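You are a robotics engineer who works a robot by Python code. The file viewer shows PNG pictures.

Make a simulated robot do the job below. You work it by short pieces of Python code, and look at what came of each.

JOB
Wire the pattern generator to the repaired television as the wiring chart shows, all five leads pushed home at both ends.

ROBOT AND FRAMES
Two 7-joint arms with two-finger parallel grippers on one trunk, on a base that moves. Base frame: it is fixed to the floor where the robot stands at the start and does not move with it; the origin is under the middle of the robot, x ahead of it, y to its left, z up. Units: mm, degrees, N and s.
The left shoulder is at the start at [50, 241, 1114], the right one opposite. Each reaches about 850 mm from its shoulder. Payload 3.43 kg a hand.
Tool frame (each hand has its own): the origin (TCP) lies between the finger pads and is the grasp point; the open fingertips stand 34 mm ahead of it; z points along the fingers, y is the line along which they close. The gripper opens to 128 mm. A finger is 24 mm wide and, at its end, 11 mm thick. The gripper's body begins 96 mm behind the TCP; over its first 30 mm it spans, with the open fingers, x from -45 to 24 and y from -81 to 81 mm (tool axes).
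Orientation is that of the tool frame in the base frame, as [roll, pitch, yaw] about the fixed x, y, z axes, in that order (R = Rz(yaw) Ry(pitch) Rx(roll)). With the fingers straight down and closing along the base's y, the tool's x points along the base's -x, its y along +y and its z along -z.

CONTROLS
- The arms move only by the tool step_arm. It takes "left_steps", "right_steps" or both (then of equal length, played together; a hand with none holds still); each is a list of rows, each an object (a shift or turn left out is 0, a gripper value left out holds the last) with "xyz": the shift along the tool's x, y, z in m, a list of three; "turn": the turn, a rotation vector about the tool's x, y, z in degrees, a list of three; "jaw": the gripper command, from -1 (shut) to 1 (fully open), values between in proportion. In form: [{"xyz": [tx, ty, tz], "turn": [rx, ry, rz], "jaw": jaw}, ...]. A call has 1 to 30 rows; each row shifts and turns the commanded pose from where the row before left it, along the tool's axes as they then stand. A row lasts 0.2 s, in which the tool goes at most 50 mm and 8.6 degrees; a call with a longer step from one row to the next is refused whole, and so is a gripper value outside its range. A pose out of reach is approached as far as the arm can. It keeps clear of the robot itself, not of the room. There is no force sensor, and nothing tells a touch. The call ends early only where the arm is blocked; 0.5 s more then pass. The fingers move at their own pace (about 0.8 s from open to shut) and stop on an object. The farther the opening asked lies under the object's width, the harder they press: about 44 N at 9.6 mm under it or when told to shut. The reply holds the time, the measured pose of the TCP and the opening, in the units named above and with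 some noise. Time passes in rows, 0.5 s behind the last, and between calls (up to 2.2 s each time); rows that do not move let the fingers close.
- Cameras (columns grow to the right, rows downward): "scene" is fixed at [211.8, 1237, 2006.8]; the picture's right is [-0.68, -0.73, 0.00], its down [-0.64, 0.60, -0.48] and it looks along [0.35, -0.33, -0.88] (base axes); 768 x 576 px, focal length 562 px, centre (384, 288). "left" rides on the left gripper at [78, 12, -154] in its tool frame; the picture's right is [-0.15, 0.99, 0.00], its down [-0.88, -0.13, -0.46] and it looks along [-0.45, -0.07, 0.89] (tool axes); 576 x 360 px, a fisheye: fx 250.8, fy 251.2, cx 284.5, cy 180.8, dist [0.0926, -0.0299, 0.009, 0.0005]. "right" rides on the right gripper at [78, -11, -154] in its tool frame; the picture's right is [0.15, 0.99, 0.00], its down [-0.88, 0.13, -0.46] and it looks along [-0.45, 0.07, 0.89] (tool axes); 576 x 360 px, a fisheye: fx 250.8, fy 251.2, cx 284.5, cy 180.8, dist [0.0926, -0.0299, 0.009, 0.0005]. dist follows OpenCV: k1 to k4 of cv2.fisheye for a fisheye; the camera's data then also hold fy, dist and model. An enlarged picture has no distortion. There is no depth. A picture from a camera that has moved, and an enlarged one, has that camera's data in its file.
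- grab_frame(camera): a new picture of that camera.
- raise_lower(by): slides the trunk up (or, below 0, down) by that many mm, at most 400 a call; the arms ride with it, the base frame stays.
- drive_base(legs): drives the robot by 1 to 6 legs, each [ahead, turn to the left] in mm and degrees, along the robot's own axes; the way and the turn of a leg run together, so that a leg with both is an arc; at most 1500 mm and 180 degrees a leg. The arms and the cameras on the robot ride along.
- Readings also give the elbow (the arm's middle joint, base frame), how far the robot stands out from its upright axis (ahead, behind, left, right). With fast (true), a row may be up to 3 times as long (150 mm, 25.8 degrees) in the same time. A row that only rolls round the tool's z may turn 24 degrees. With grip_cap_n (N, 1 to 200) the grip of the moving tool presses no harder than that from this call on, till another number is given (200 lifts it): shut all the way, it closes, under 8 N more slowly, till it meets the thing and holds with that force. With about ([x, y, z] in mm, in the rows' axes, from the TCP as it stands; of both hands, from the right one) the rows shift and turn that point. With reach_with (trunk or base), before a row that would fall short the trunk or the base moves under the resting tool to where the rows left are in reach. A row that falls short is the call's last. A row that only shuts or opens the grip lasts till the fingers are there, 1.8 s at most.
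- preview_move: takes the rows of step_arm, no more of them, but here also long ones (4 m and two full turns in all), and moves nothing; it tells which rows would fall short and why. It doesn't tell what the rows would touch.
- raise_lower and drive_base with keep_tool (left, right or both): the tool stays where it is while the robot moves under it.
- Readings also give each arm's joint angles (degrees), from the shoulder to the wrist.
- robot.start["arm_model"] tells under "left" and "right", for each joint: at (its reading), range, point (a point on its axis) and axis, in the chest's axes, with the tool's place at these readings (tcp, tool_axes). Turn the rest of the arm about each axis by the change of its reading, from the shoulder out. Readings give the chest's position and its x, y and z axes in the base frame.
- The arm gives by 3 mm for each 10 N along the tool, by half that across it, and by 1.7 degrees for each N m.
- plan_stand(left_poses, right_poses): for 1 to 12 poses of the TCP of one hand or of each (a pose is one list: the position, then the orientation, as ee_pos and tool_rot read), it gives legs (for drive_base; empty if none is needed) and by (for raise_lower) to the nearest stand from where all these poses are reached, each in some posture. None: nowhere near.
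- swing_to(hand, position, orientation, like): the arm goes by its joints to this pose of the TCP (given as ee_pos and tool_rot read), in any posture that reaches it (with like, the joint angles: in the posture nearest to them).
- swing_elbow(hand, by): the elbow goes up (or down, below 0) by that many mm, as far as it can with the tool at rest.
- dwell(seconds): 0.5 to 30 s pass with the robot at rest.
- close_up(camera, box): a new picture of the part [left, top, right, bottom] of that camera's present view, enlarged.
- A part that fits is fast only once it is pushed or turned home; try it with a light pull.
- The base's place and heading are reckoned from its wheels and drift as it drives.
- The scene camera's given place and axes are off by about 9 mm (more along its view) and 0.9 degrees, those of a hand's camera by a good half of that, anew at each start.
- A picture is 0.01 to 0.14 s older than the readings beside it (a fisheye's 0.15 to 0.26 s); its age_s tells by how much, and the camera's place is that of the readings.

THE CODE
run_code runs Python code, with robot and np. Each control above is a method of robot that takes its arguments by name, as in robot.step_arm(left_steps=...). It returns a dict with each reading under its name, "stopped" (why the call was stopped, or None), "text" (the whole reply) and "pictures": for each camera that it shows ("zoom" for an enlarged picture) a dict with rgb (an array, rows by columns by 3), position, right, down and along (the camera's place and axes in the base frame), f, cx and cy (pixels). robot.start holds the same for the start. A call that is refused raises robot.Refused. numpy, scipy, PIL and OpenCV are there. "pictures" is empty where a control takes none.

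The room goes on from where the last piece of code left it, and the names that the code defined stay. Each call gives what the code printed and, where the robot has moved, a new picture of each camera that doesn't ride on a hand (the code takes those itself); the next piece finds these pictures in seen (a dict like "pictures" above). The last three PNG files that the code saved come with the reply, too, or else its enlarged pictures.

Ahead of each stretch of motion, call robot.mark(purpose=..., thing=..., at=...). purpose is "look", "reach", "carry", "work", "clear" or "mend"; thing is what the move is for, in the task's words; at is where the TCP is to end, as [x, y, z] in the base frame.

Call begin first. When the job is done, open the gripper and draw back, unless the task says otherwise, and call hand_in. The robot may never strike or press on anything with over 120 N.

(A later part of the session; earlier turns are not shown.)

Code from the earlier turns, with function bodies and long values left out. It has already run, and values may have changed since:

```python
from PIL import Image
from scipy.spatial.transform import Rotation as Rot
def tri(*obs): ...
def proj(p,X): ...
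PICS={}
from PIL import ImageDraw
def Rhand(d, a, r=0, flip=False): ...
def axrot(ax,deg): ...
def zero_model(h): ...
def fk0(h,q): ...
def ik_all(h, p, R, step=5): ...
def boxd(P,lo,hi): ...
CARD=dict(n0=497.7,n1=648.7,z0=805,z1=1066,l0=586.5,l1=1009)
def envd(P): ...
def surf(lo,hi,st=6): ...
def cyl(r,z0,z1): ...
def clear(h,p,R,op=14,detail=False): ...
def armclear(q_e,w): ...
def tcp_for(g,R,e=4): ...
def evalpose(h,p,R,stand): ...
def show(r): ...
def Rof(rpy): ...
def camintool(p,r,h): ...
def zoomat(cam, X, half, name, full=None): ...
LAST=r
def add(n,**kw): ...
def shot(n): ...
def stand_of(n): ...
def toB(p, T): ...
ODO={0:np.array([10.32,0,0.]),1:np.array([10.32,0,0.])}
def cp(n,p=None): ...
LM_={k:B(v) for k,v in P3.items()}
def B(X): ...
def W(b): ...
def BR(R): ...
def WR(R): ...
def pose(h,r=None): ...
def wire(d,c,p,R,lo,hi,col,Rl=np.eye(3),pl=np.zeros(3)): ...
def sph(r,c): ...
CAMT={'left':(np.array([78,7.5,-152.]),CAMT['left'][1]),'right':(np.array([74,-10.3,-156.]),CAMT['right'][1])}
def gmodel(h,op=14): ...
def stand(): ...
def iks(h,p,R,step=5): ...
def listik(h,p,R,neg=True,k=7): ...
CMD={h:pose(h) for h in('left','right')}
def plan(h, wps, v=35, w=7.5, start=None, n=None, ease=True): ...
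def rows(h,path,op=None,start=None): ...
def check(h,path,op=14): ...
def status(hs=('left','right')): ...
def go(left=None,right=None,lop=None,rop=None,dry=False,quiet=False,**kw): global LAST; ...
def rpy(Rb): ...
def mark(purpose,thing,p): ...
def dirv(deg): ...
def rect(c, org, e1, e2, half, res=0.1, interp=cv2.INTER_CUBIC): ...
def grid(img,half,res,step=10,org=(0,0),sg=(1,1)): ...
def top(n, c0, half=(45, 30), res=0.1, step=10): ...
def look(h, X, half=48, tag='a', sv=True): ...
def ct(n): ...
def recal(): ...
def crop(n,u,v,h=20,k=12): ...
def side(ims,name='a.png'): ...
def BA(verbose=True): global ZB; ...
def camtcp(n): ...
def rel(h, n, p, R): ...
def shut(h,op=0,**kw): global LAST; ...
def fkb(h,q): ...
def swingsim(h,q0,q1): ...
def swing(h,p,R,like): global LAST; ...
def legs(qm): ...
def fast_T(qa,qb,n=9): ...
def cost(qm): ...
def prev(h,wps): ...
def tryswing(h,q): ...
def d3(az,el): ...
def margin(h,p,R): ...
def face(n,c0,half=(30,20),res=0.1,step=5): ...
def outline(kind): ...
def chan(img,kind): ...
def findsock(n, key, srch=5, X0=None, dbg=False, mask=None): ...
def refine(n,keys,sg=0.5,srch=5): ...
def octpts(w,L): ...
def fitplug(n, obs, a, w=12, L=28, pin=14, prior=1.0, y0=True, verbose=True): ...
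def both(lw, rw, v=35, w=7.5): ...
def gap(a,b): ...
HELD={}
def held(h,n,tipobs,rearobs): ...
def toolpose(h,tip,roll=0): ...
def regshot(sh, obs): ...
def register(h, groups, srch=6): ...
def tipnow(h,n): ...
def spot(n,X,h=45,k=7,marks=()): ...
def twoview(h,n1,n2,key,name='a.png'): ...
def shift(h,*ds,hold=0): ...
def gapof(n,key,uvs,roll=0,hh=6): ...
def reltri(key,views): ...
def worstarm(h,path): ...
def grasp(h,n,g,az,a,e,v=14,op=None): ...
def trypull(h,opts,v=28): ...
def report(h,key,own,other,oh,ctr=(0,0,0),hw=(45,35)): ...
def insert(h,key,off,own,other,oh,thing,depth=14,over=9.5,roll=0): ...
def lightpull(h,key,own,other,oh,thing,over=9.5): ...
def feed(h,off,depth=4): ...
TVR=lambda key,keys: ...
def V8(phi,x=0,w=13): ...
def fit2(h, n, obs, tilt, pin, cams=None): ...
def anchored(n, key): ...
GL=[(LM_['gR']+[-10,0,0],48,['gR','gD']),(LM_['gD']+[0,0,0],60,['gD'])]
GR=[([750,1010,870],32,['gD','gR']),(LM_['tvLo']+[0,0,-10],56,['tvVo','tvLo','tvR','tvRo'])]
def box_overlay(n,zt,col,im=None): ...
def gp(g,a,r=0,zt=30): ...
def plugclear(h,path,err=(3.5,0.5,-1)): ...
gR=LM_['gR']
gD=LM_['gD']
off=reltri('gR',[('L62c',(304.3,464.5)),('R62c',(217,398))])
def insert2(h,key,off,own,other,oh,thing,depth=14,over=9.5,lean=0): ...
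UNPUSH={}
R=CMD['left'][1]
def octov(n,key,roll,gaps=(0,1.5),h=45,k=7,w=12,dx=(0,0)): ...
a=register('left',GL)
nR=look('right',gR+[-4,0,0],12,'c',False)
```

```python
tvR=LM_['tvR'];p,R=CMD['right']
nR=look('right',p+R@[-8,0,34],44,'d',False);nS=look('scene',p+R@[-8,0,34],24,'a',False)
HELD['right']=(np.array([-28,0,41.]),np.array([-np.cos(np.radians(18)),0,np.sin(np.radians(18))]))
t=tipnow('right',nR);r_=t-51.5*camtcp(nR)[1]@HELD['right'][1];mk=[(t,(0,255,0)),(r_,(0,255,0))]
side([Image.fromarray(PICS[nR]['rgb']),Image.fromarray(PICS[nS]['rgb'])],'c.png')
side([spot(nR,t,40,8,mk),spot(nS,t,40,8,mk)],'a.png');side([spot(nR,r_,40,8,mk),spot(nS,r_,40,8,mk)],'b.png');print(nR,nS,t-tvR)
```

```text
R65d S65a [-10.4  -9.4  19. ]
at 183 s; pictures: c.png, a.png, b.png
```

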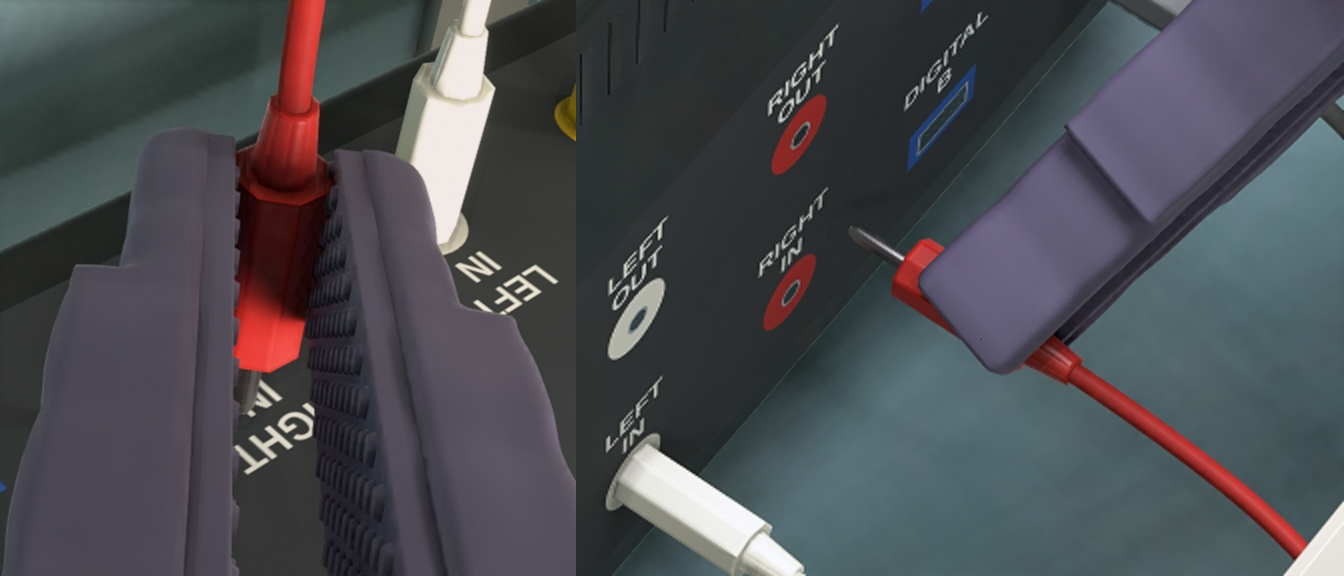

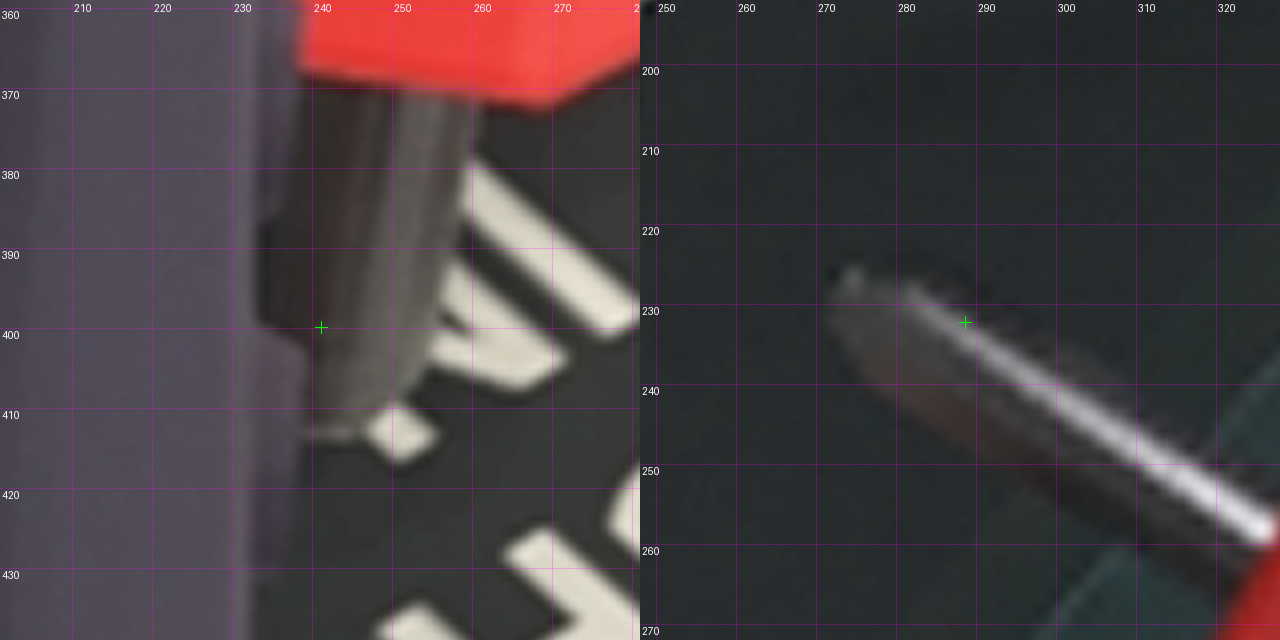

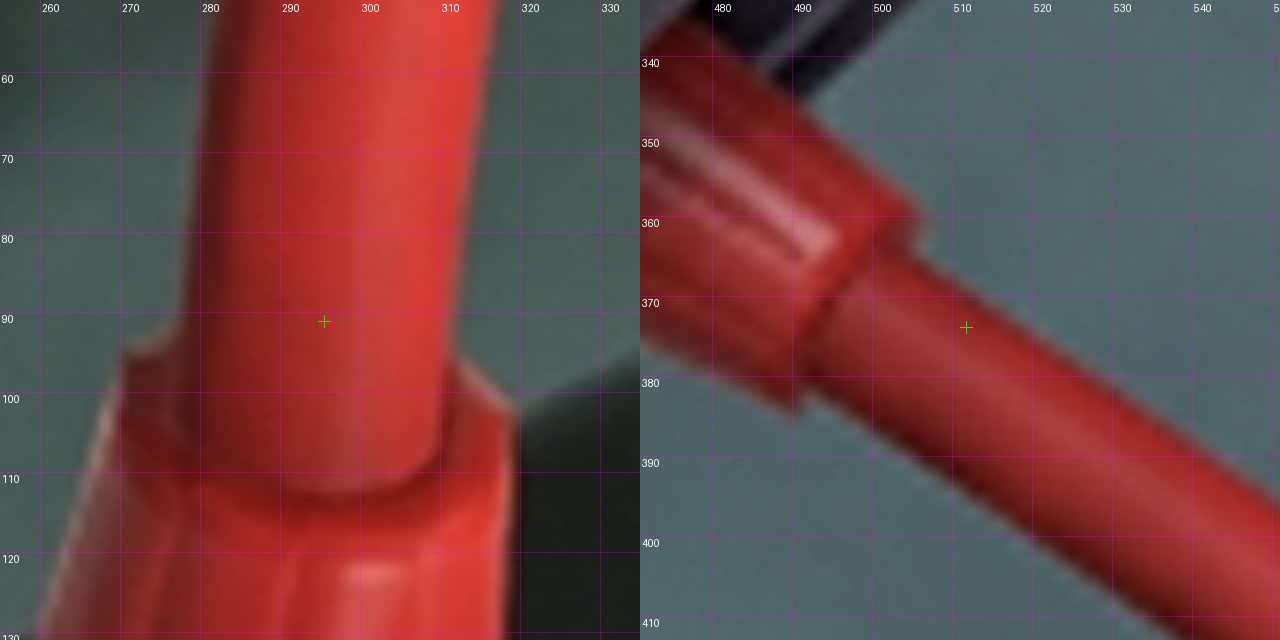

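```python
cS=anchored('S65a','tvR');print(findsock('S65a','tvR',4),proj(cp('S65a'),tvR))
def heldc(h,n,tipobs,rearobs):
    t,e1=tri(*tipobs);r,e2=tri(*rearobs)
    d=(t-r)/np.linalg.norm(t-r);p,R=camtcp(n);HELD[h]=(R.T@(t-p),R.T@d)
    with np.printoptions(precision=2): print(h,'tip',t,e1,'len',round(np.linalg.norm(t-r),1),e2,'az,el',np.degrees([np.arctan2(d[1],d[0]),np.arcsin(d[2])]),'in tool',HELD[h][0],'tilt',round(np.degrees(np.arctan2(HELD[h][1][2],-HELD[h][1][0])),1),'yaw',round(np.degrees(HELD[h][1][1]),1))
heldc('right','R65d',[(cp('R65d'),241.5,409.5),(cS,275,229)],[(cp('R65d'),294,103),(cS,497.5,372)])
print(camtcp('R65d')[0]-CMD['right'][0])
ims=[]
for X,tag in(([456,1028,805],'b'),([466,365.4,805],'c')):
    n=look('scene',X,20,tag,False);ims.append(top(n,X,(40,30),0.125,10))
side(ims,'a.png')
side([Image.fromarray(PICS['S65b']['rgb']),Image.fromarray(PICS['S65c']['rgb'])],'b.png')
```

```text
(array([800.6, 609.9, 892.9]), array([213.1, 291.7]), 0.99, 0.07, -0.12) [211.9 290.9]
right tip [793.09 601.77 912.43] [0.1, 0.1] len 51.6 [0.2, 0.2] az,el [-0.31  0.39] in tool [-30.44   0.35  42.67] tilt 17.6 yaw 0.2
[ 0.8 -1.8 -2.2]
at 183 s; pictures: a.png, b.png
```

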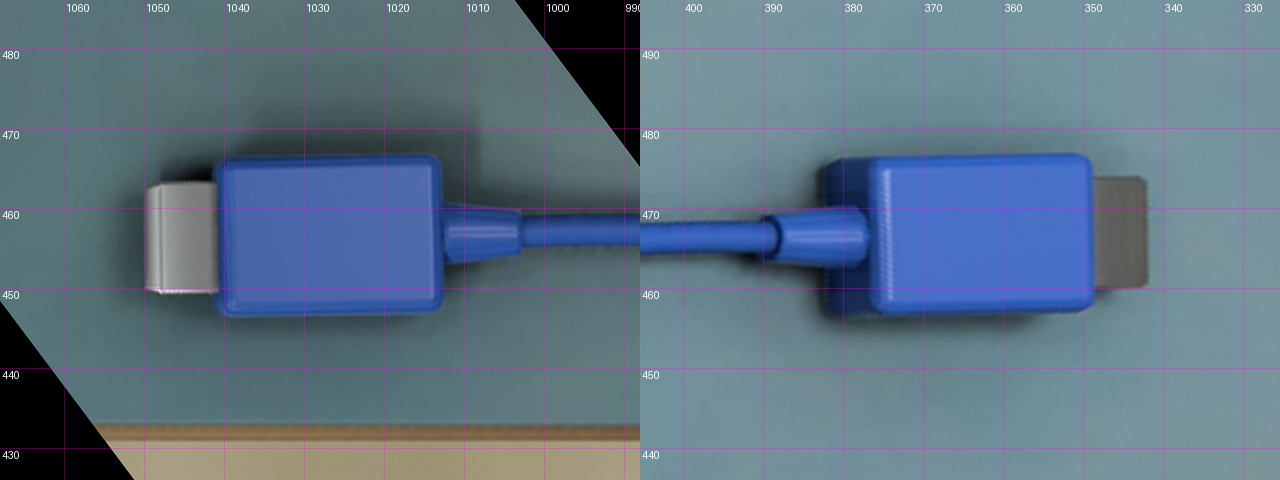

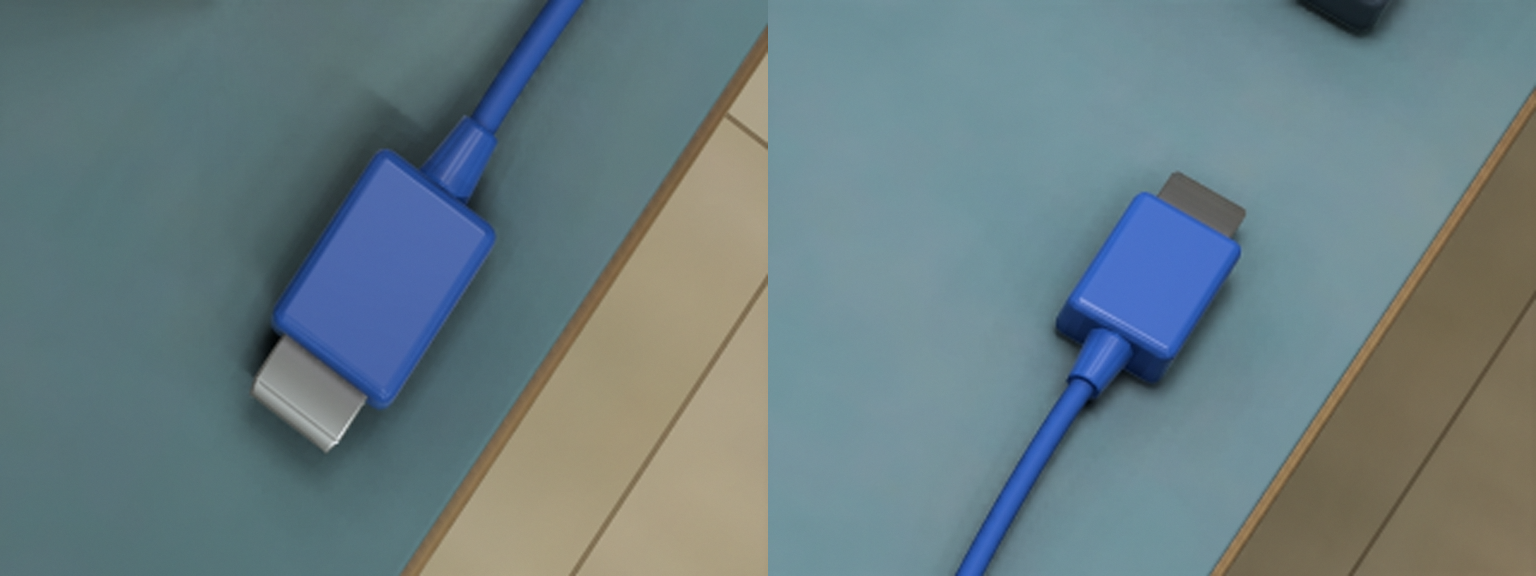

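```python
p,R=camtcp('L65a')
nR=look('right',p+R@[50,0,-150],60,'e',False)
Image.fromarray(PICS[nR]['rgb']).save('b.png')
c0=p+R@[40,12,-160]
im=grid(rect(cp(nR),c0,R[:,0],-R[:,2],(90,80),0.2),(90,80),0.2,10,(40,160),(1,1))
side([im],'a.png');print(CARD,CAMT['left'],cp('S0')['position'])
```

```text
{'n0': 497.7, 'n1': 649.5, 'z0': 800.5, 'z1': 1064, 'l0': 587.5, 'l1': 1009} (array([  78. ,    7.5, -152. ]), array([[-0.1, -0.9, -0.5],
       [ 1. , -0.1, -0.1],
       [ 0. , -0.5,  0.9]])) [ 427.5 1182.9 1991.3]
at 183 s; pictures: b.png, a.png
```

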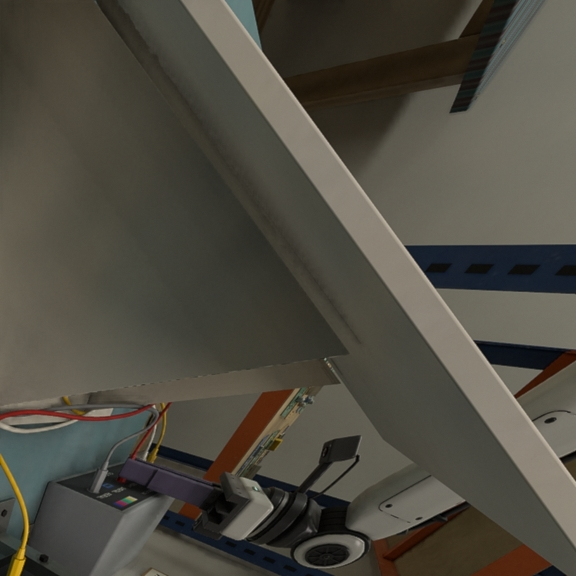

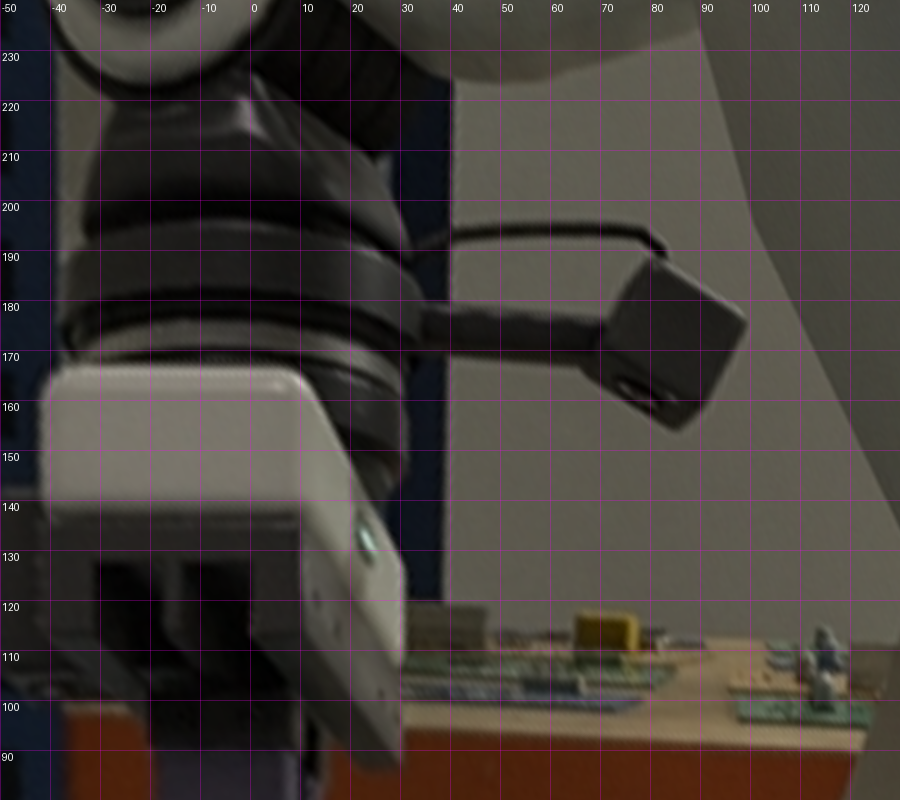

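```python
def gpose(g,az,a,r=0,zt=31):
    R=Rhand(dirv(az),a,r);return (np.array(g,float)-zt*R[:,2],R)
PL=gpose([456.6,1015.2,805.5],91,-10);PR=gpose([467,367,805.5],-89,18)
IL=gpose(gD+[-26-12,0,0],0,-10);IL2=gpose(gD+[-26,0,0],0,-10);IR=gpose(LM_['tvD']+[-17-12,0,0],0,18);IR2=gpose(LM_['tvD']+[-17,0,0],0,18)
for h,nm,P in(('left','pick',PL),('left','standoff',IL),('left','home',IL2),('right','pick',PR),('right','standoff',IR),('right','home',IR2)):
    print(h,nm,np.round(P[0]),clear(h,*P,32 if nm=='pick' else 19),'margin',margin(h,*P));listik(h,*P,k=4)
prev('right',[(CMD['right'][0]+[-20,-60,60],CMD['right'][1]),gpose([700,450,1000],-40,18),gpose([500,380,950],-89,18),gpose([467,367,850],-89,18),PR])
prev('left',[(CMD['left'][0]+[-10,20,70],CMD['left'][1]),gpose([690,1110,1020],45,-5),gpose([480,1090,950],90,-10),gpose([457,1015,850],91,-10),PL])
```

```text
left pick [ 457. 1021.  836.] [(14.5, 'finger', 'card'), (33.8, 'body', 'card'), (80.1, 'finger', 'gus2')] margin 32
    [ 143.   46.  134.  109. -162.  -24.   13.] elb [ 419.  977. 1355.] arm 130
    [ 123.   33.  131.  109. -120.  -37.  -18.] elb [ 501.  921. 1330.] arm 130
    [ 95.  14. 118. 109. -90. -69. -29.] elb [ 578.  831. 1218.] arm 102
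    [ 69.   4. 101. 109. -71. -97. -24.] elb [ 565.  782. 1085.] arm 35
    [ 150.  140. -134.  109.   61. -109.   76.] elb [183. 957. 996.] arm 130
left standoff [728. 977. 884.] [(3.1, 'cam', 'card'), (14.4, 'finger', 'gen'), (54.7, 'finger', 'gus2')] margin 31
    [ 106.   10.  144.   60. -149.  -63.  -40.] elb [ 576.  806. 1272.] arm 68
    [  98.   52. -124.   60.  110.  -79.    4.] elb [ 486.  977. 1219.] arm 42
    [ 78.  56. -86.  60.  88. -91.   6.] elb [ 472.  986. 1163.] arm 23
    [  59.   51.  -49.   60.   66. -104.    3.] elb [ 469.  973. 1106.] arm 1
    [  49.   41.  -20.   60.   42. -114.   -5.] elb [ 477.  939. 1059.] arm -19
left home [740. 977. 884.] [(2.7, 'finger', 'gen'), (14.2, 'cam', 'card'), (58.5, 'body', 'gen')] margin 31
    [ 105.   11.  144.   55. -149.  -66.  -39.] elb [ 577.  810. 1262.] arm 69
    [  92.    1.  114.   55. -114.  -78.  -50.] elb [ 590.  763. 1206.] arm 56
    [ 75.  53. -80.  55.  84. -94.   3.] elb [ 483.  975. 1152.] arm 20
    [  68.    1.   65.   55.  -65. -103.  -50.] elb [ 570.  764. 1093.] arm -10
    [  51.   35.  -13.   55.   31. -115.  -10.] elb [ 493.  917. 1055.] arm -24
right pick [467. 377. 835.] [(51.9, 'finger', 'pcb'), (95.0, 'body', 'pcb'), (127.4, 'cam', 'card')] margin 16
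    [ 123.  -19. -146.  128.   99.  -35. -154.] elb [ 525.  370. 1343.] arm 161
    [ 112.   -5. -139.  128.   90.  -53. -152.] elb [ 563.  298. 1301.] arm 161
    [  99.    7. -129.  128.   82.  -71. -154.] elb [ 578.  234. 1237.] arm 161
    [  84.   17. -116.  128.   74.  -89. -157.] elb [ 568.  185. 1159.] arm 161
    [  66.   22. -101.  128.   65. -106. -164.] elb [ 535.  158. 1078.] arm 143
right standoff [762. 560. 923.] [(16.7, 'finger', 'tvbox'), (20.7, 'cam', 'card'), (26.3, 'body', 'tvbox')] margin 22
    [ 119.  -21. -146.   72.  131.  -41.   67.] elb [ 531.  377. 1326.] arm 48
    [ 104.   -7. -121.   72.   96.  -60.   77.] elb [ 571.  310. 1266.] arm 48
    [ 85.  -1. -93.  72.  69. -80.  74.] elb [ 579.  282. 1172.] arm 48
    [ 65.  -5. -65.  72.  40. -97.  62.] elb [ 553.  301. 1079.] arm 48
    [  49.  -17.  -39.   72.    8. -106.   43.] elb [ 503.  362. 1020.] arm 39
right home [774. 560. 923.] [(4.7, 'finger', 'tvbox'), (14.3, 'body', 'tvbox'), (22.2, 'cam', 'card')] margin 21
    [ 117.  -21. -147.   69.  133.  -42.   64.] elb [ 534.  378. 1319.] arm 54
    [ 103.   -7. -121.   69.   97.  -60.   75.] elb [ 571.  314. 1261.] arm 54
    [ 85.  -2. -93.  69.  69. -80.  72.] elb [ 579.  287. 1172.] arm 54
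    [ 66.  -6. -65.  69.  40. -96.  60.] elb [ 554.  306. 1083.] arm 52
    [  50.  -18.  -38.   69.    8. -104.   42.] elb [ 507.  364. 1028.] arm 42
right hand would fall short: row 4, 5 (row 4: the arm would meet the robot's body; short by 56.0 mm and 0.0 degrees; another posture of the arm reaches the last pose; with reach_with the robot looks for a place from which the rows are in reach)
every row is in reach
at 183 s; pictures: scene
```

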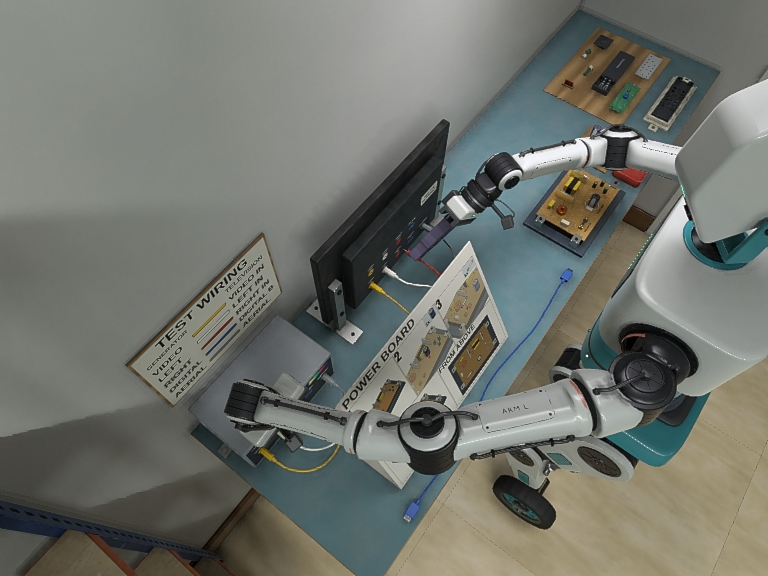

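```python
p,R=CMD['left']
HL=gpose([456.6,1015.2,858],91,-10)
Lw=[(p-45*R[:,2]+[-2,0,0],R),gpose([715,1060,980],15,-5,12),gpose([665,1110,1040],50,-8,5),gpose([540,1112,1010],85,-10),gpose([462,1045,915],91,-10),HL]
pl=plan('left',Lw,v=38,w=8)
tr=rel('right','R65d',*toolpose('right',tvR+[-3.5,0,0],-45));print(tr[0],CMD['right'][0])
pr=plan('right',[tr],v=7)
print(len(pl),len(pr),[clear('left',*x,26)[0] for x in pl]);print(worstarm('left',pl));print(clear('right',*tr,11))
go(left=pl,right=[CMD['right']]*(len(pl)-len(pr))+pr,lop=32,dry=True)
```

```text
[754.4 589.7 918.1] [750.1 581.5 936.5]
20 5 [(10.1, 'finger', 'gen'), (13.7, 'finger', 'gen'), (23.6, 'finger', 'gen'), (49.9, 'finger', 'gen'), (68.9, 'finger', 'card'), (68.2, 'finger', 'card'), (70.1, 'finger', 'card'), (74.4, 'finger', 'card'), (78.3, 'finger', 'card'), (79.1, 'finger', 'card'), (80.5, 'finger', 'card'), (85.3, 'finger', 'card'), (91.7, 'finger', 'card'), (92.4, 'finger', 'card'), (85.1, 'finger', 'card'), (76.7, 'finger', 'card'), (69.4, 'finger', 'card'), (59.8, 'finger', 'card'), (49.7, 'finger', 'card'), (42.9, 'finger', 'card')]
[(0, 58), (43, 108), (70, 153), (86, 176), (105, 201), (106, 224), (107, 224), (82, 206), (56, 186), (39, 164)]
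[(24.5, 'finger', 'tvbox'), (32.9, 'body', 'tvbox'), (46.5, 'body', 'card')]
left 20 rows; clearance ((10.1, 'finger', 'gen', 0), np.float64(52.9))
right 20 rows; clearance ((24.5, 'finger', 'tvbox', 19), np.float64(81.2))
every row is in reach
at 183 s; pictures: scene
```

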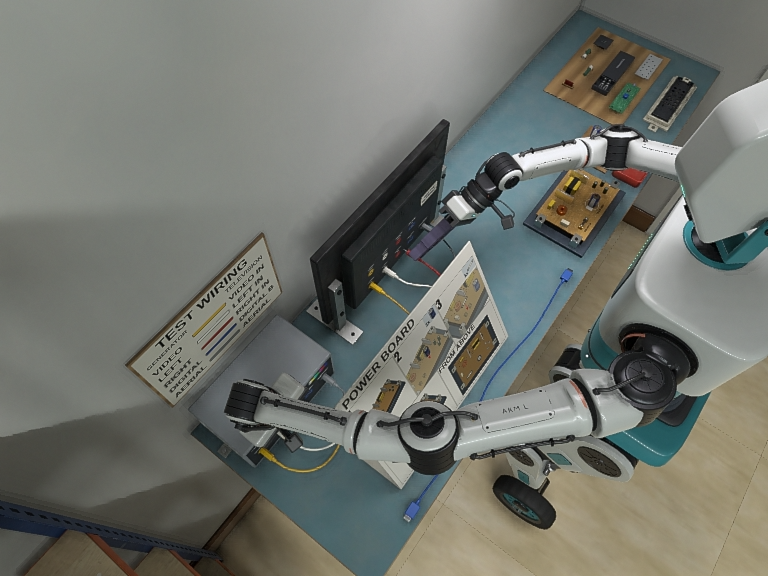

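```python
mark('clear','red lead, generator plug',Lw[1][0])
shut('left',30)
mark('reach','blue lead, left plug (right hand: red plug to RIGHT IN)',HL[0])
go(left=pl+[pl[-1]]*2,right=[CMD['right']]*(len(pl)-len(pr))+pr+[pr[-1]]*2)
GT=TVR('tvR',['tvVo','tvLo','tvRo','tvDo','tvD'])
a,b=report('right','tvR',GT,None,'scene')
```

```text
left at [ 738.9 1033.6  881.1] cmd err [ 2.4 -0.2 -1.2] [-0.1 -0.1  0.1] open 29.6 q [  83.   54. -102.   34.  115.  -85.  -22.] elbow [ 483.  977. 1175.] arm 33
t 184.2 chest [ 224.9  505.1 1201.5]
{"left joints allow a turn about the tool's z of": [260.0, -80.0], "right joints allow a turn about the tool's z of": [140.0, -360.0]}
left at [ 458.5 1021.7  886.9] cmd err [ 2.   1.1 -1.6] [ 0.3 -0.2 -0.4] open 29.6 q [ 113.  120. -117.  113.   87.  -88.   87.] elbow [ 160. 1024. 1134.] arm 153
right at [755.  589.3 919. ] cmd err [ 0.6 -0.4  0.9] [ 0.1 -0.2 -0.3] open 10.8 q [ 56.  18. -66.  90.  62. -52.  67.] elbow [ 521.  176. 1038.] arm 73
t 188.7 chest [ 225.6  506.2 1198.4]
right [('R66a', 'tvR'), ('R66b', 'tvLo')] (array([-1.3,  0.3,  0.9, -0. , -0.1, -0. ]), 0.2)
R66a S66a tip-socket by model [-2.96 -0.59  0.8 ] az,el [-0.26  0.15]
at 189 s; pictures: scene, a.png
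```

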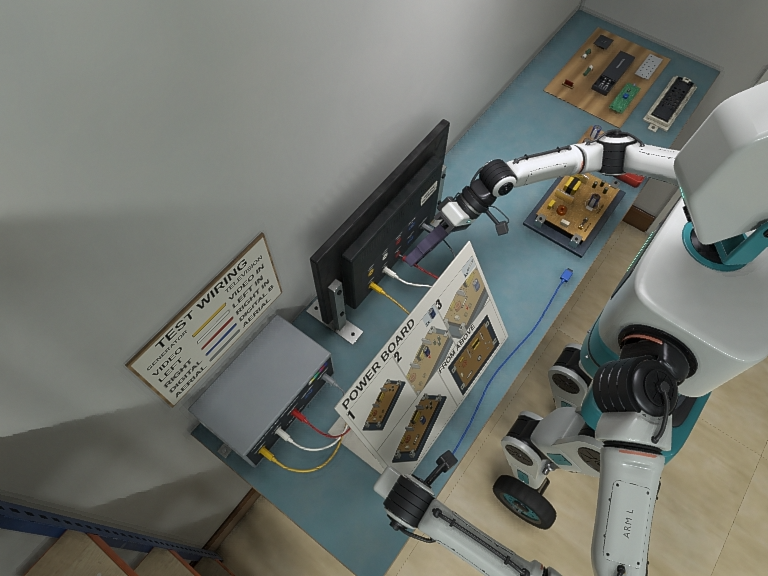

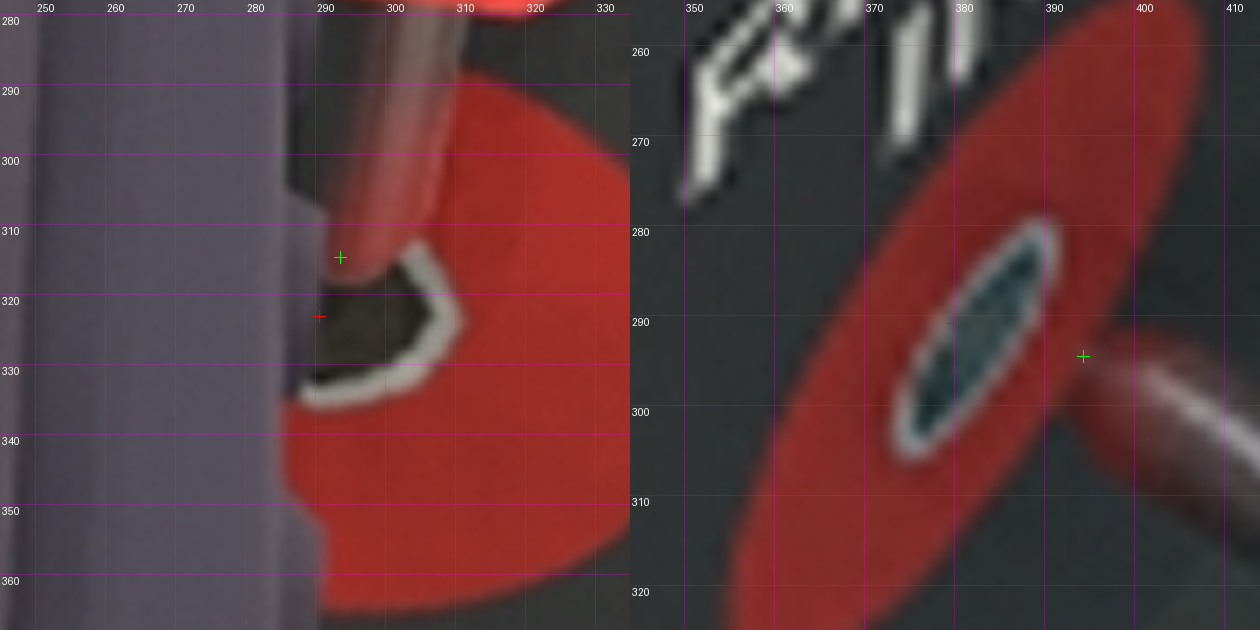

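```python
print(findsock('R66a','tvR',4),findsock('S66a','tvR',4))
off=reltri('tvR',[('R66a',(294,315)),('S66a',(395.3,296.2))])
```

```text
(array([800.6, 610.3, 893.6]), array([290.1, 323. ]), 0.44, 0.04, -0.03) (array([800.6, 609.9, 892.9]), array([381.1, 291.7]), 0.96, 0.07, -0.12)
tip - socket [-2.97 -0.45  0.87] [0.1, 0.1]
at 189 s; pictures: none, as the robot has not moved
```

```python
res=insert2('right','tvR',off,GT,None,'scene','red lead, plug into the television RIGHT IN',lean=0)
```

```text
right [('R66a', 'tvR'), ('R66b', 'tvVo'), ('R66b', 'tvLo')] (array([-1.2,  0.3,  1.1, -0. , -0.1, -0. ]), 0.3)
{"right joints allow a turn about the tool's z of": [140.0, -250.0]}
right at [760.5 590.1 916.8] cmd err [-0.9 -0.1 -0.4] [-0.  -0.2 -0.4] open 10.8 q [ 56.  18. -66.  88.  63. -52.  66.] elbow [ 523.  182. 1039.] arm 67
t 190.3 chest [ 225.5  506.3 1198.4]
right [('R67a', 'tvR'), ('R67b', 'tvLo')] (array([-0.1, -0.7,  0.3,  0. , -0. , -0. ]), 0.2)
R67a S67a tip-socket by model [2.54 0.13 0.19] az,el [-0.12  0.06]
tool z before/after [ 0.3  0.7 -0.7] [ 0.3  0.7 -0.7]
{"right joints allow a turn about the tool's z of": [140.0, -240.0]}
right at [771.6 588.7 917.3] cmd err [-9.2 -1.5  0.1] [-0.1  0.7  0.5] open 10.8 q [ 57.  16. -66.  84.  66. -52.  61.] elbow [ 529.  190. 1041.] arm 53
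t 192.0 chest [ 224.3  505.8 1197.3]
right [('R68b', 'tvLo')] (array([-0.9,  0.3,  0.3, -0. , -0. ,  0. ]), 0.1)
R68a S68a tip-socket by model [13.51 -0.33  0.17] az,el [ 0.71 -0.67]
at 192 s; pictures: scene, fed.png, a.png, pushed.png
```

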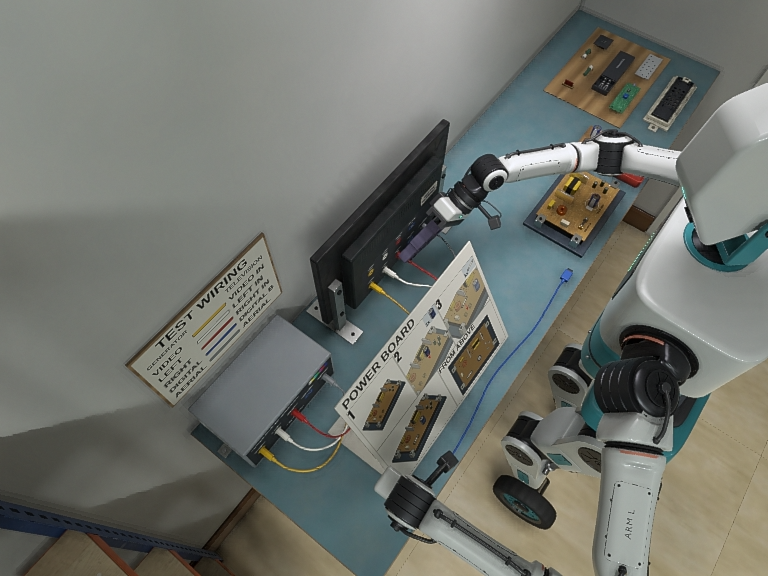

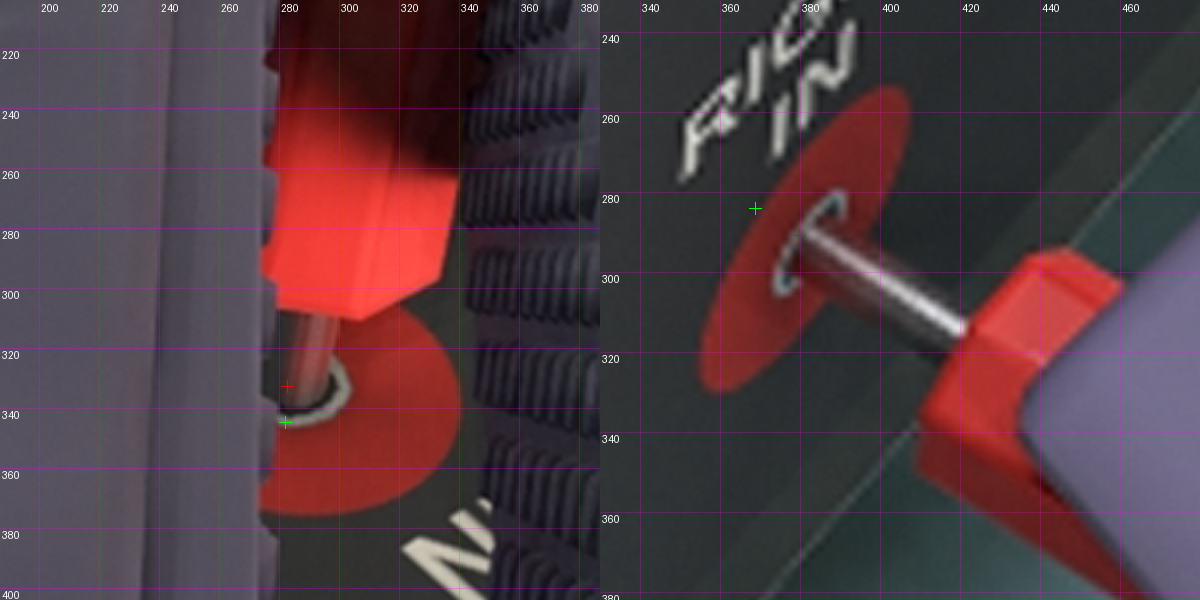

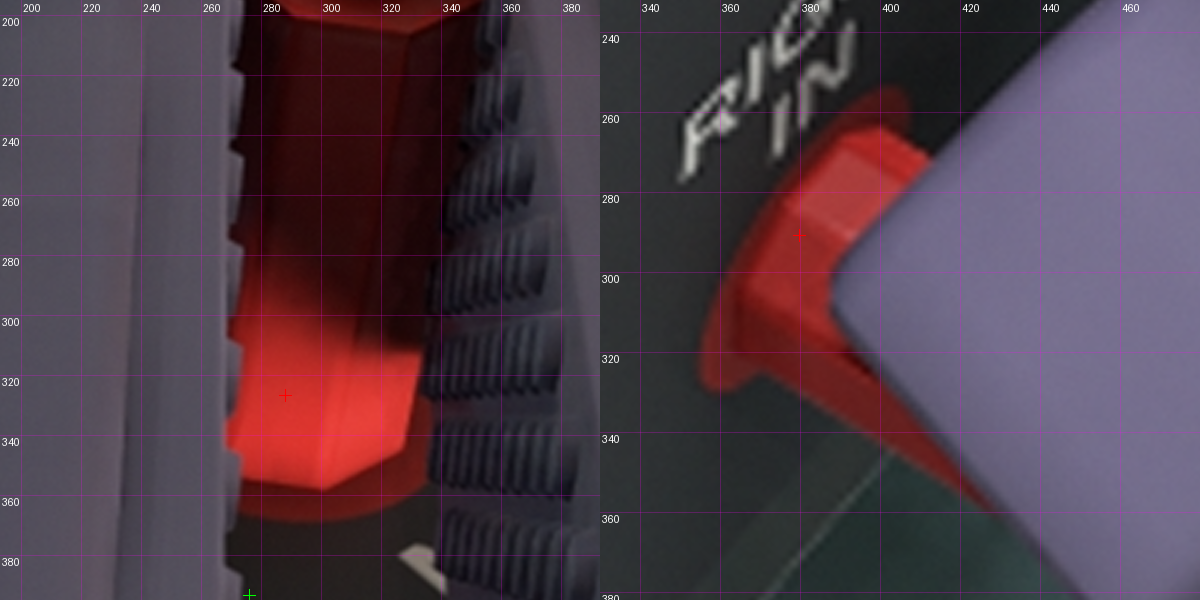

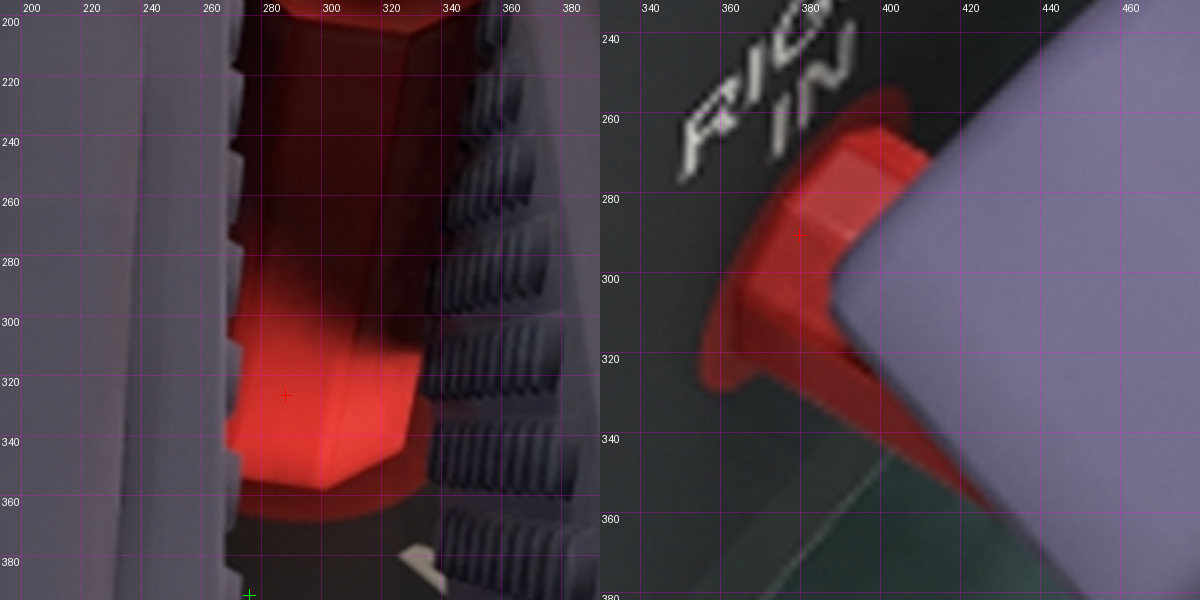

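```python
i0=octov('S68a','tvR',0,h=50,k=6,dx=(1.2,0.8))
mark('work','red lead, television plug, light pull',UNPUSH['right'][0])
go(right=plan('right',[UNPUSH['right']],n=3))
a,b=report('right','tvR',GT,None,'scene',[-6,0,0],(100,75))
side([i0,octov(b[0],'tvR',0,h=50,k=6,dx=(1.2,0.8)),octov(a[0],'tvR',0,h=60,k=5)],'a.png')
```

```text
{"right joints allow a turn about the tool's z of": [140.0, -250.0]}
right at [771.9 588.5 916. ] cmd err [ 2.  -1.7 -1.2] [-0.1 -0.2 -0.2] open 10.8 q [ 57.  17. -66.  86.  64. -52.  63.] elbow [ 522.  190. 1040.] arm 56
t 192.9 chest [ 225.9  506.4 1196.5]
right [('R69b', 'tvLo')] (array([-1.1,  0.1,  0.3, -0. , -0. ,  0. ]), 0.1)
R69a S69a tip-socket by model [13.47 -0.04  0.13] az,el [-0.11  0.05]
at 193 s; pictures: scene, a.png
```

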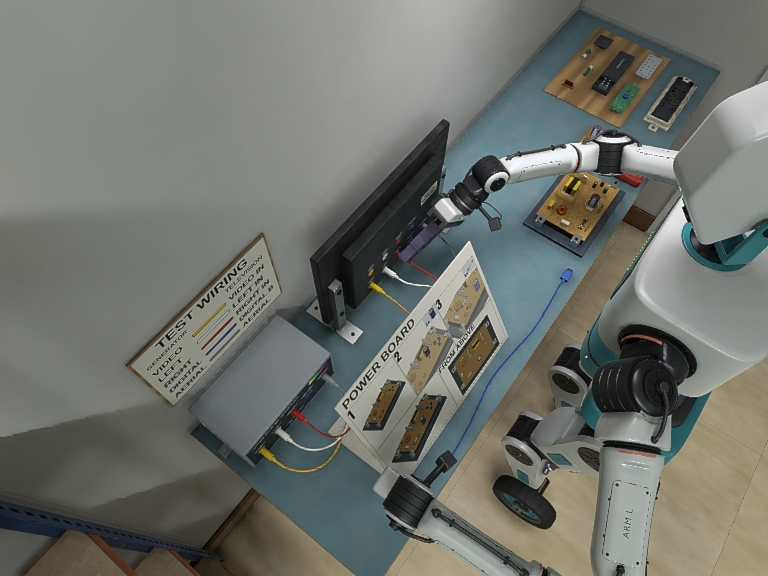

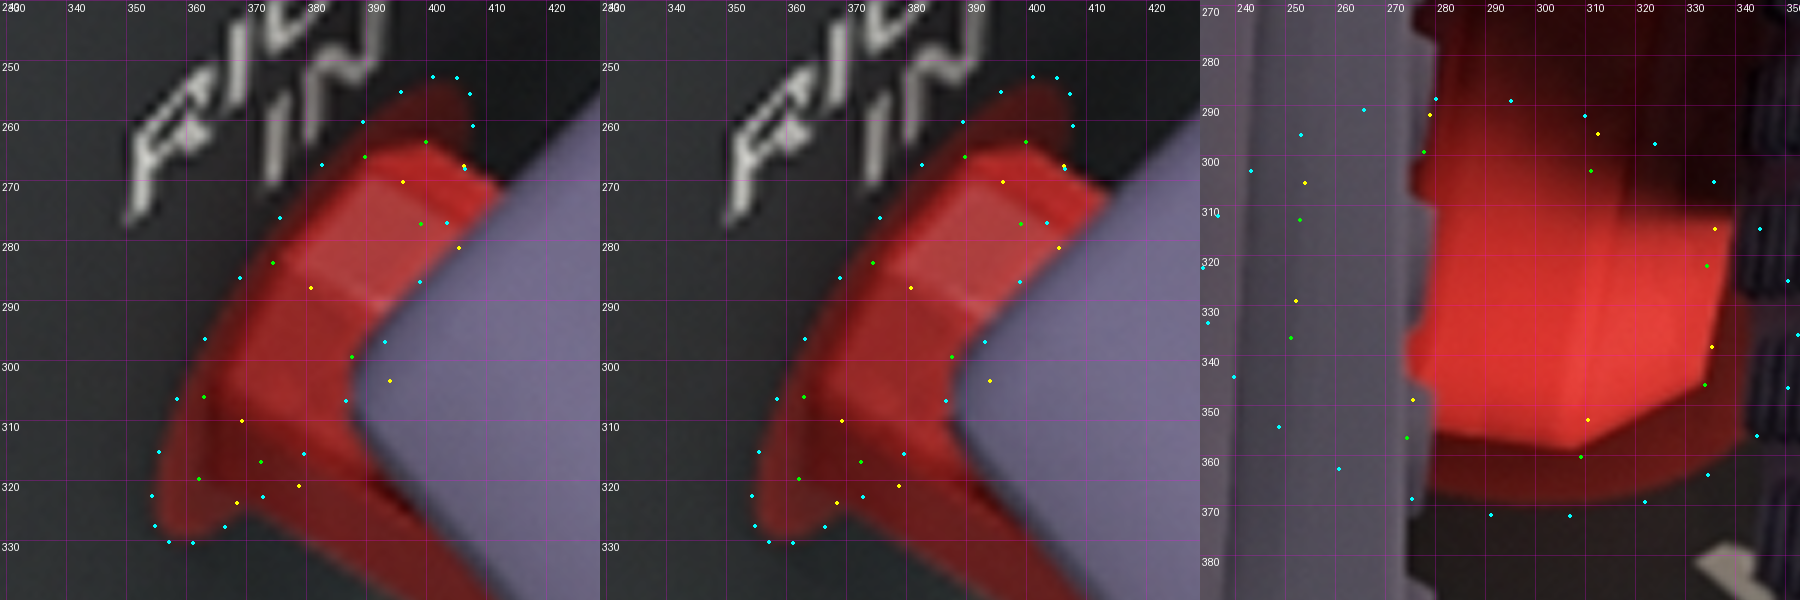

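```python
p,R=CMD['right']
def rpath(a,zs=(860,805.5),mid=([690,440,1000],-35,-20),mid2=([520,370,950],-85,0)):
    return [(p-50*R[:,2]+[-2,0,0],R),gpose(mid[0],mid[1],18,mid[2]),gpose(mid2[0],mid2[1],a,mid2[2])]+[gpose([467,369,z],-89,a) for z in zs]
for a in(18,14,11):
    pr=plan('right',rpath(a),v=38,w=8);print(a,len(pr),check('right',pr,30));prev('right',pr)
print(np.round(LAST['right_joint angles']))
for a in (18,12):
  for z in (860,805.5):
    print(a,z);listik('right',*gpose([467,369,z],-89,a),neg=False,k=8)
```

```text
18 20 ((15.1, 'finger', 'tvbox', 0), np.float64(-1.2))
right hand would fall short: row 17, 18, 19, 20 (row 17: the arm would meet the robot's body; short by 19.0 mm and 1.0 degrees; another posture of the arm reaches the last pose; with reach_with the robot looks for a place from which the rows are in reach)
14 20 ((15.1, 'finger', 'tvbox', 0), np.float64(-0.4))
right hand would fall short: row 17, 18, 19, 20 (row 17: the arm would meet the robot's body; short by 7.0 mm and 0.0 degrees; another posture of the arm reaches the last pose; with reach_with the robot looks for a place from which the rows are in reach)
11 20 ((15.1, 'finger', 'tvbox', 0), np.float64(0.2))
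right hand would fall short: row 18, 19, 20 (row 18: joint 3, 7 at its end (1 is at the shoulder); short by 34.0 mm and 1.0 degrees; another posture of the arm reaches the last pose; with reach_with the robot looks for a place from which the rows are in reach)
[ 57.  17. -66.  86.  64. -52.  63.]
18 860
    [ 140.  -20. -141.  133.  -58.   30.    8.] elb [ 471.  378. 1405.] arm 181
    [ 134.  -13. -139.  133.  -68.   38.   15.] elb [ 500.  342. 1392.] arm 181
    [ 127.   -6. -135.  133.  -75.   47.   19.] elb [ 524.  308. 1371.] arm 181
    [ 121.   -0. -132.  133.  -80.   56.   22.] elb [ 544.  275. 1344.] arm 181
    [ 114.    6. -127.  133.  -85.   65.   23.] elb [ 559.  245. 1311.] arm 181
    [ 106.   11. -121.  133.  -89.   75.   24.] elb [ 569.  218. 1273.] arm 181
    [  98.   15. -115.  133.  -92.   84.   24.] elb [ 572.  196. 1231.] arm 181
    [  89.   18. -109.  133.  -96.   93.   23.] elb [ 570.  179. 1187.] arm 181
    [  80.   21. -101.  133. -100.  102.   22.] elb [ 562.  168. 1142.] arm 181
    [  71.   22.  -93.  133. -104.  111.   20.] elb [ 548.  163. 1097.] arm 172
18 805.5
    [ 126.  -23. -146.  128.  104.  -30. -157.] elb [ 510.  390. 1350.] arm 160
    [ 121.  -15. -144.  128.  -82.   39.   26.] elb [ 535.  354. 1335.] arm 160
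    [ 113.   -5. -138.  128.   90.  -53. -152.] elb [ 562.  300. 1301.] arm 160
    [ 106.    1. -134.  128.  -94.   62.   28.] elb [ 573.  266. 1271.] arm 160
    [  96.   10. -126.  128.   81.  -75. -154.] elb [ 578.  222. 1218.] arm 160
    [  89.   15. -119.  128. -103.   84.   24.] elb [ 574.  198. 1179.] arm 160
    [  76.   20. -109.  128.   71.  -97. -160.] elb [ 557.  171. 1117.] arm 160
    [  67.   22. -101.  128. -114.  106.   17.] elb [ 538.  160. 1076.] arm 143
12 860
    [ 145.  -21. -146.  137.  -54.   17.    1.] elb [ 452.  385. 1419.] arm 200
    [ 136.  -10. -142.  137.  107.  -30. -164.] elb [ 493.  327. 1404.] arm 200
    [ 130.   -3. -139.  137.  -80.   39.   20.] elb [ 517.  290. 1385.] arm 200
    [ 121.    7. -133.  137.   93.  -53. -157.] elb [ 544.  238. 1344.] arm 200
    [ 114.   13. -127.  137.  -90.   63.   23.] elb [ 555.  207. 1309.] arm 200
    [ 102.   20. -118.  137.   85.  -77. -158.] elb [ 563.  169. 1248.] arm 200
    [  93.   24. -111.  137.  -98.   86.   21.] elb [ 561.  151. 1203.] arm 200
    [  78.   27.  -98.  137.   77. -100. -161.] elb [ 547.  135. 1135.] arm 200
    [  68.   28.  -89.  137. -107.  109.   16.] elb [ 531.  133. 1089.] arm 164
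12 805.5
    [ 123.  -13. -147.  132.   88.  -32. -148.] elb [ 533.  339. 1347.] arm 178
    [ 118.   -5. -143.  132.   85.  -41. -149.] elb [ 551.  300. 1327.] arm 178
    [ 112.    2. -139.  132.   83.  -50. -150.] elb [ 564.  263. 1301.] arm 178
    [ 106.    8. -134.  132.   80.  -59. -152.] elb [ 571.  229. 1269.] arm 178
    [  99.   14. -128.  132.   77.  -68. -154.] elb [ 573.  198. 1233.] arm 178
    [  92.   19. -122.  132.   74.  -77. -157.] elb [ 568.  172. 1194.] arm 176
    [  83.   24. -114.  132.   71.  -86. -160.] elb [ 557.  151. 1153.] arm 169
    [  74.   27. -106.  132.   67.  -95. -163.] elb [ 541.  137. 1111.] arm 158
    [  64.   29.  -97.  132.   62. -103. -167.] elb [ 520.  129. 1070.] arm 143
    [  54.   29.  -88.  132.   57. -111. -172.] elb [ 495.  127. 1030.] arm 105
at 193 s; pictures: scene
```

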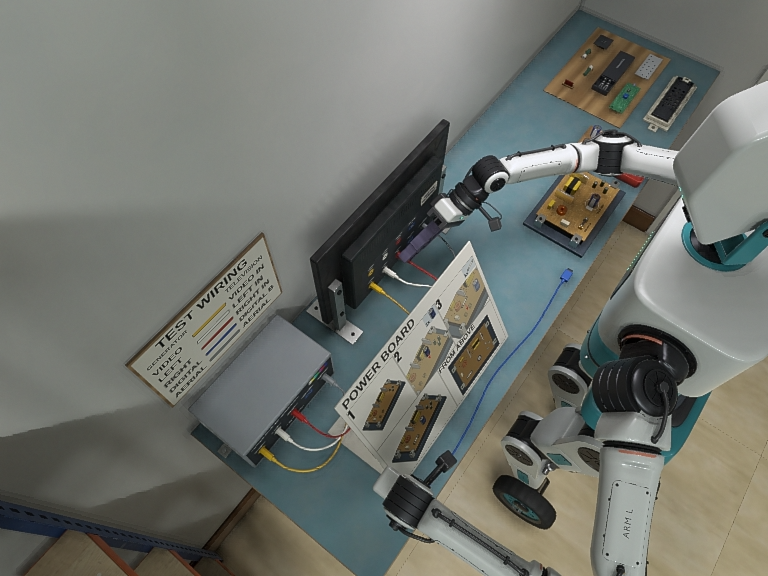

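```python
print(LAST['text']); print(ODO)
print({k:v for k,v in robot.start.items() if k not in('pictures','arm_model','text')})
n=look('scene',[465,690,805],125,'d',False)
im=top(n,[465,690,802.5],(380,70),0.5,50);im.save('a.png')
```

```text
t: 192.9
left_ee_pos: [278.5, 1083.8, 887.6]
left_tool_rot: [-179.8, -9.8, -79.7]
left_opening: 29.6
left_joint angles: [112.8, 120.2, -117.0, 113.1, 86.8, -88.2, 87.2]
left_elbow: [-15.7, 1039.6, 1138.6]
right_ee_pos: [660.1, 709.9, 916.0]
right_tool_rot: [133.6, 12.4, 176.9]
right_opening: 10.8
right_joint angles: [56.8, 16.9, -65.6, 85.5, 64.3, -51.9, 63.4]
right_elbow: [480.8, 275.2, 1040.2]
right joints allow a turn about the tool's z of: [140.0, -250.0]
trunk travel left (down, up): [-370.0, 31.0]
robot x, y, heading: [136.0, 536.7, 8.7]
stands out: [565.0, 280.0, 602.0, 383.0]
chest position: [135.8, 536.8, 1196.5]
chest axes: [[0.9887, 0.1501, -0.0004], [-0.1501, 0.9887, -0.0002], [0.0004, 0.0003, 1.0]]
{0: array([10. ,  2.5,  3.4]), 1: array([9.7, 1.4, 0.2])}
{'stopped': None, 't': 0.0, 'left_ee_pos': [246.5, 280.2, 1278.4], 'left_tool_rot': [-180.0, 0.0, -180.0], 'left_opening': 128.1, 'left_joint angles': [10.6, 144.2, 33.7, 93.3, -24.5, 115.2, -147.8], 'left_elbow': [20.9, 413.9, 1373.9], 'right_ee_pos': [371.4, 20.1, 1210.9], 'right_tool_rot': [-180.0, -0.1, 179.9], 'right_opening': 128.1, 'right_joint angles': [128.1, 2.6, -77.4, 66.8, 122.7, -115.2, 76.1], 'right_elbow': [293.4, -236.0, 1308.6], 'trunk travel left (down, up)': [-285.0, 116.0], 'robot x, y, heading': [0.4, 2.0, 0.0], 'stands out': [417.0, 280.0, 487.0, 302.0], 'chest position': [0.5, 0.6, 1113.6], 'chest axes': [[1.0, 0.0, 0.0], [0.0, 1.0, 0.0], [0.0, 0.0, 1.0]]}
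at 193 s; pictures: a.png
```

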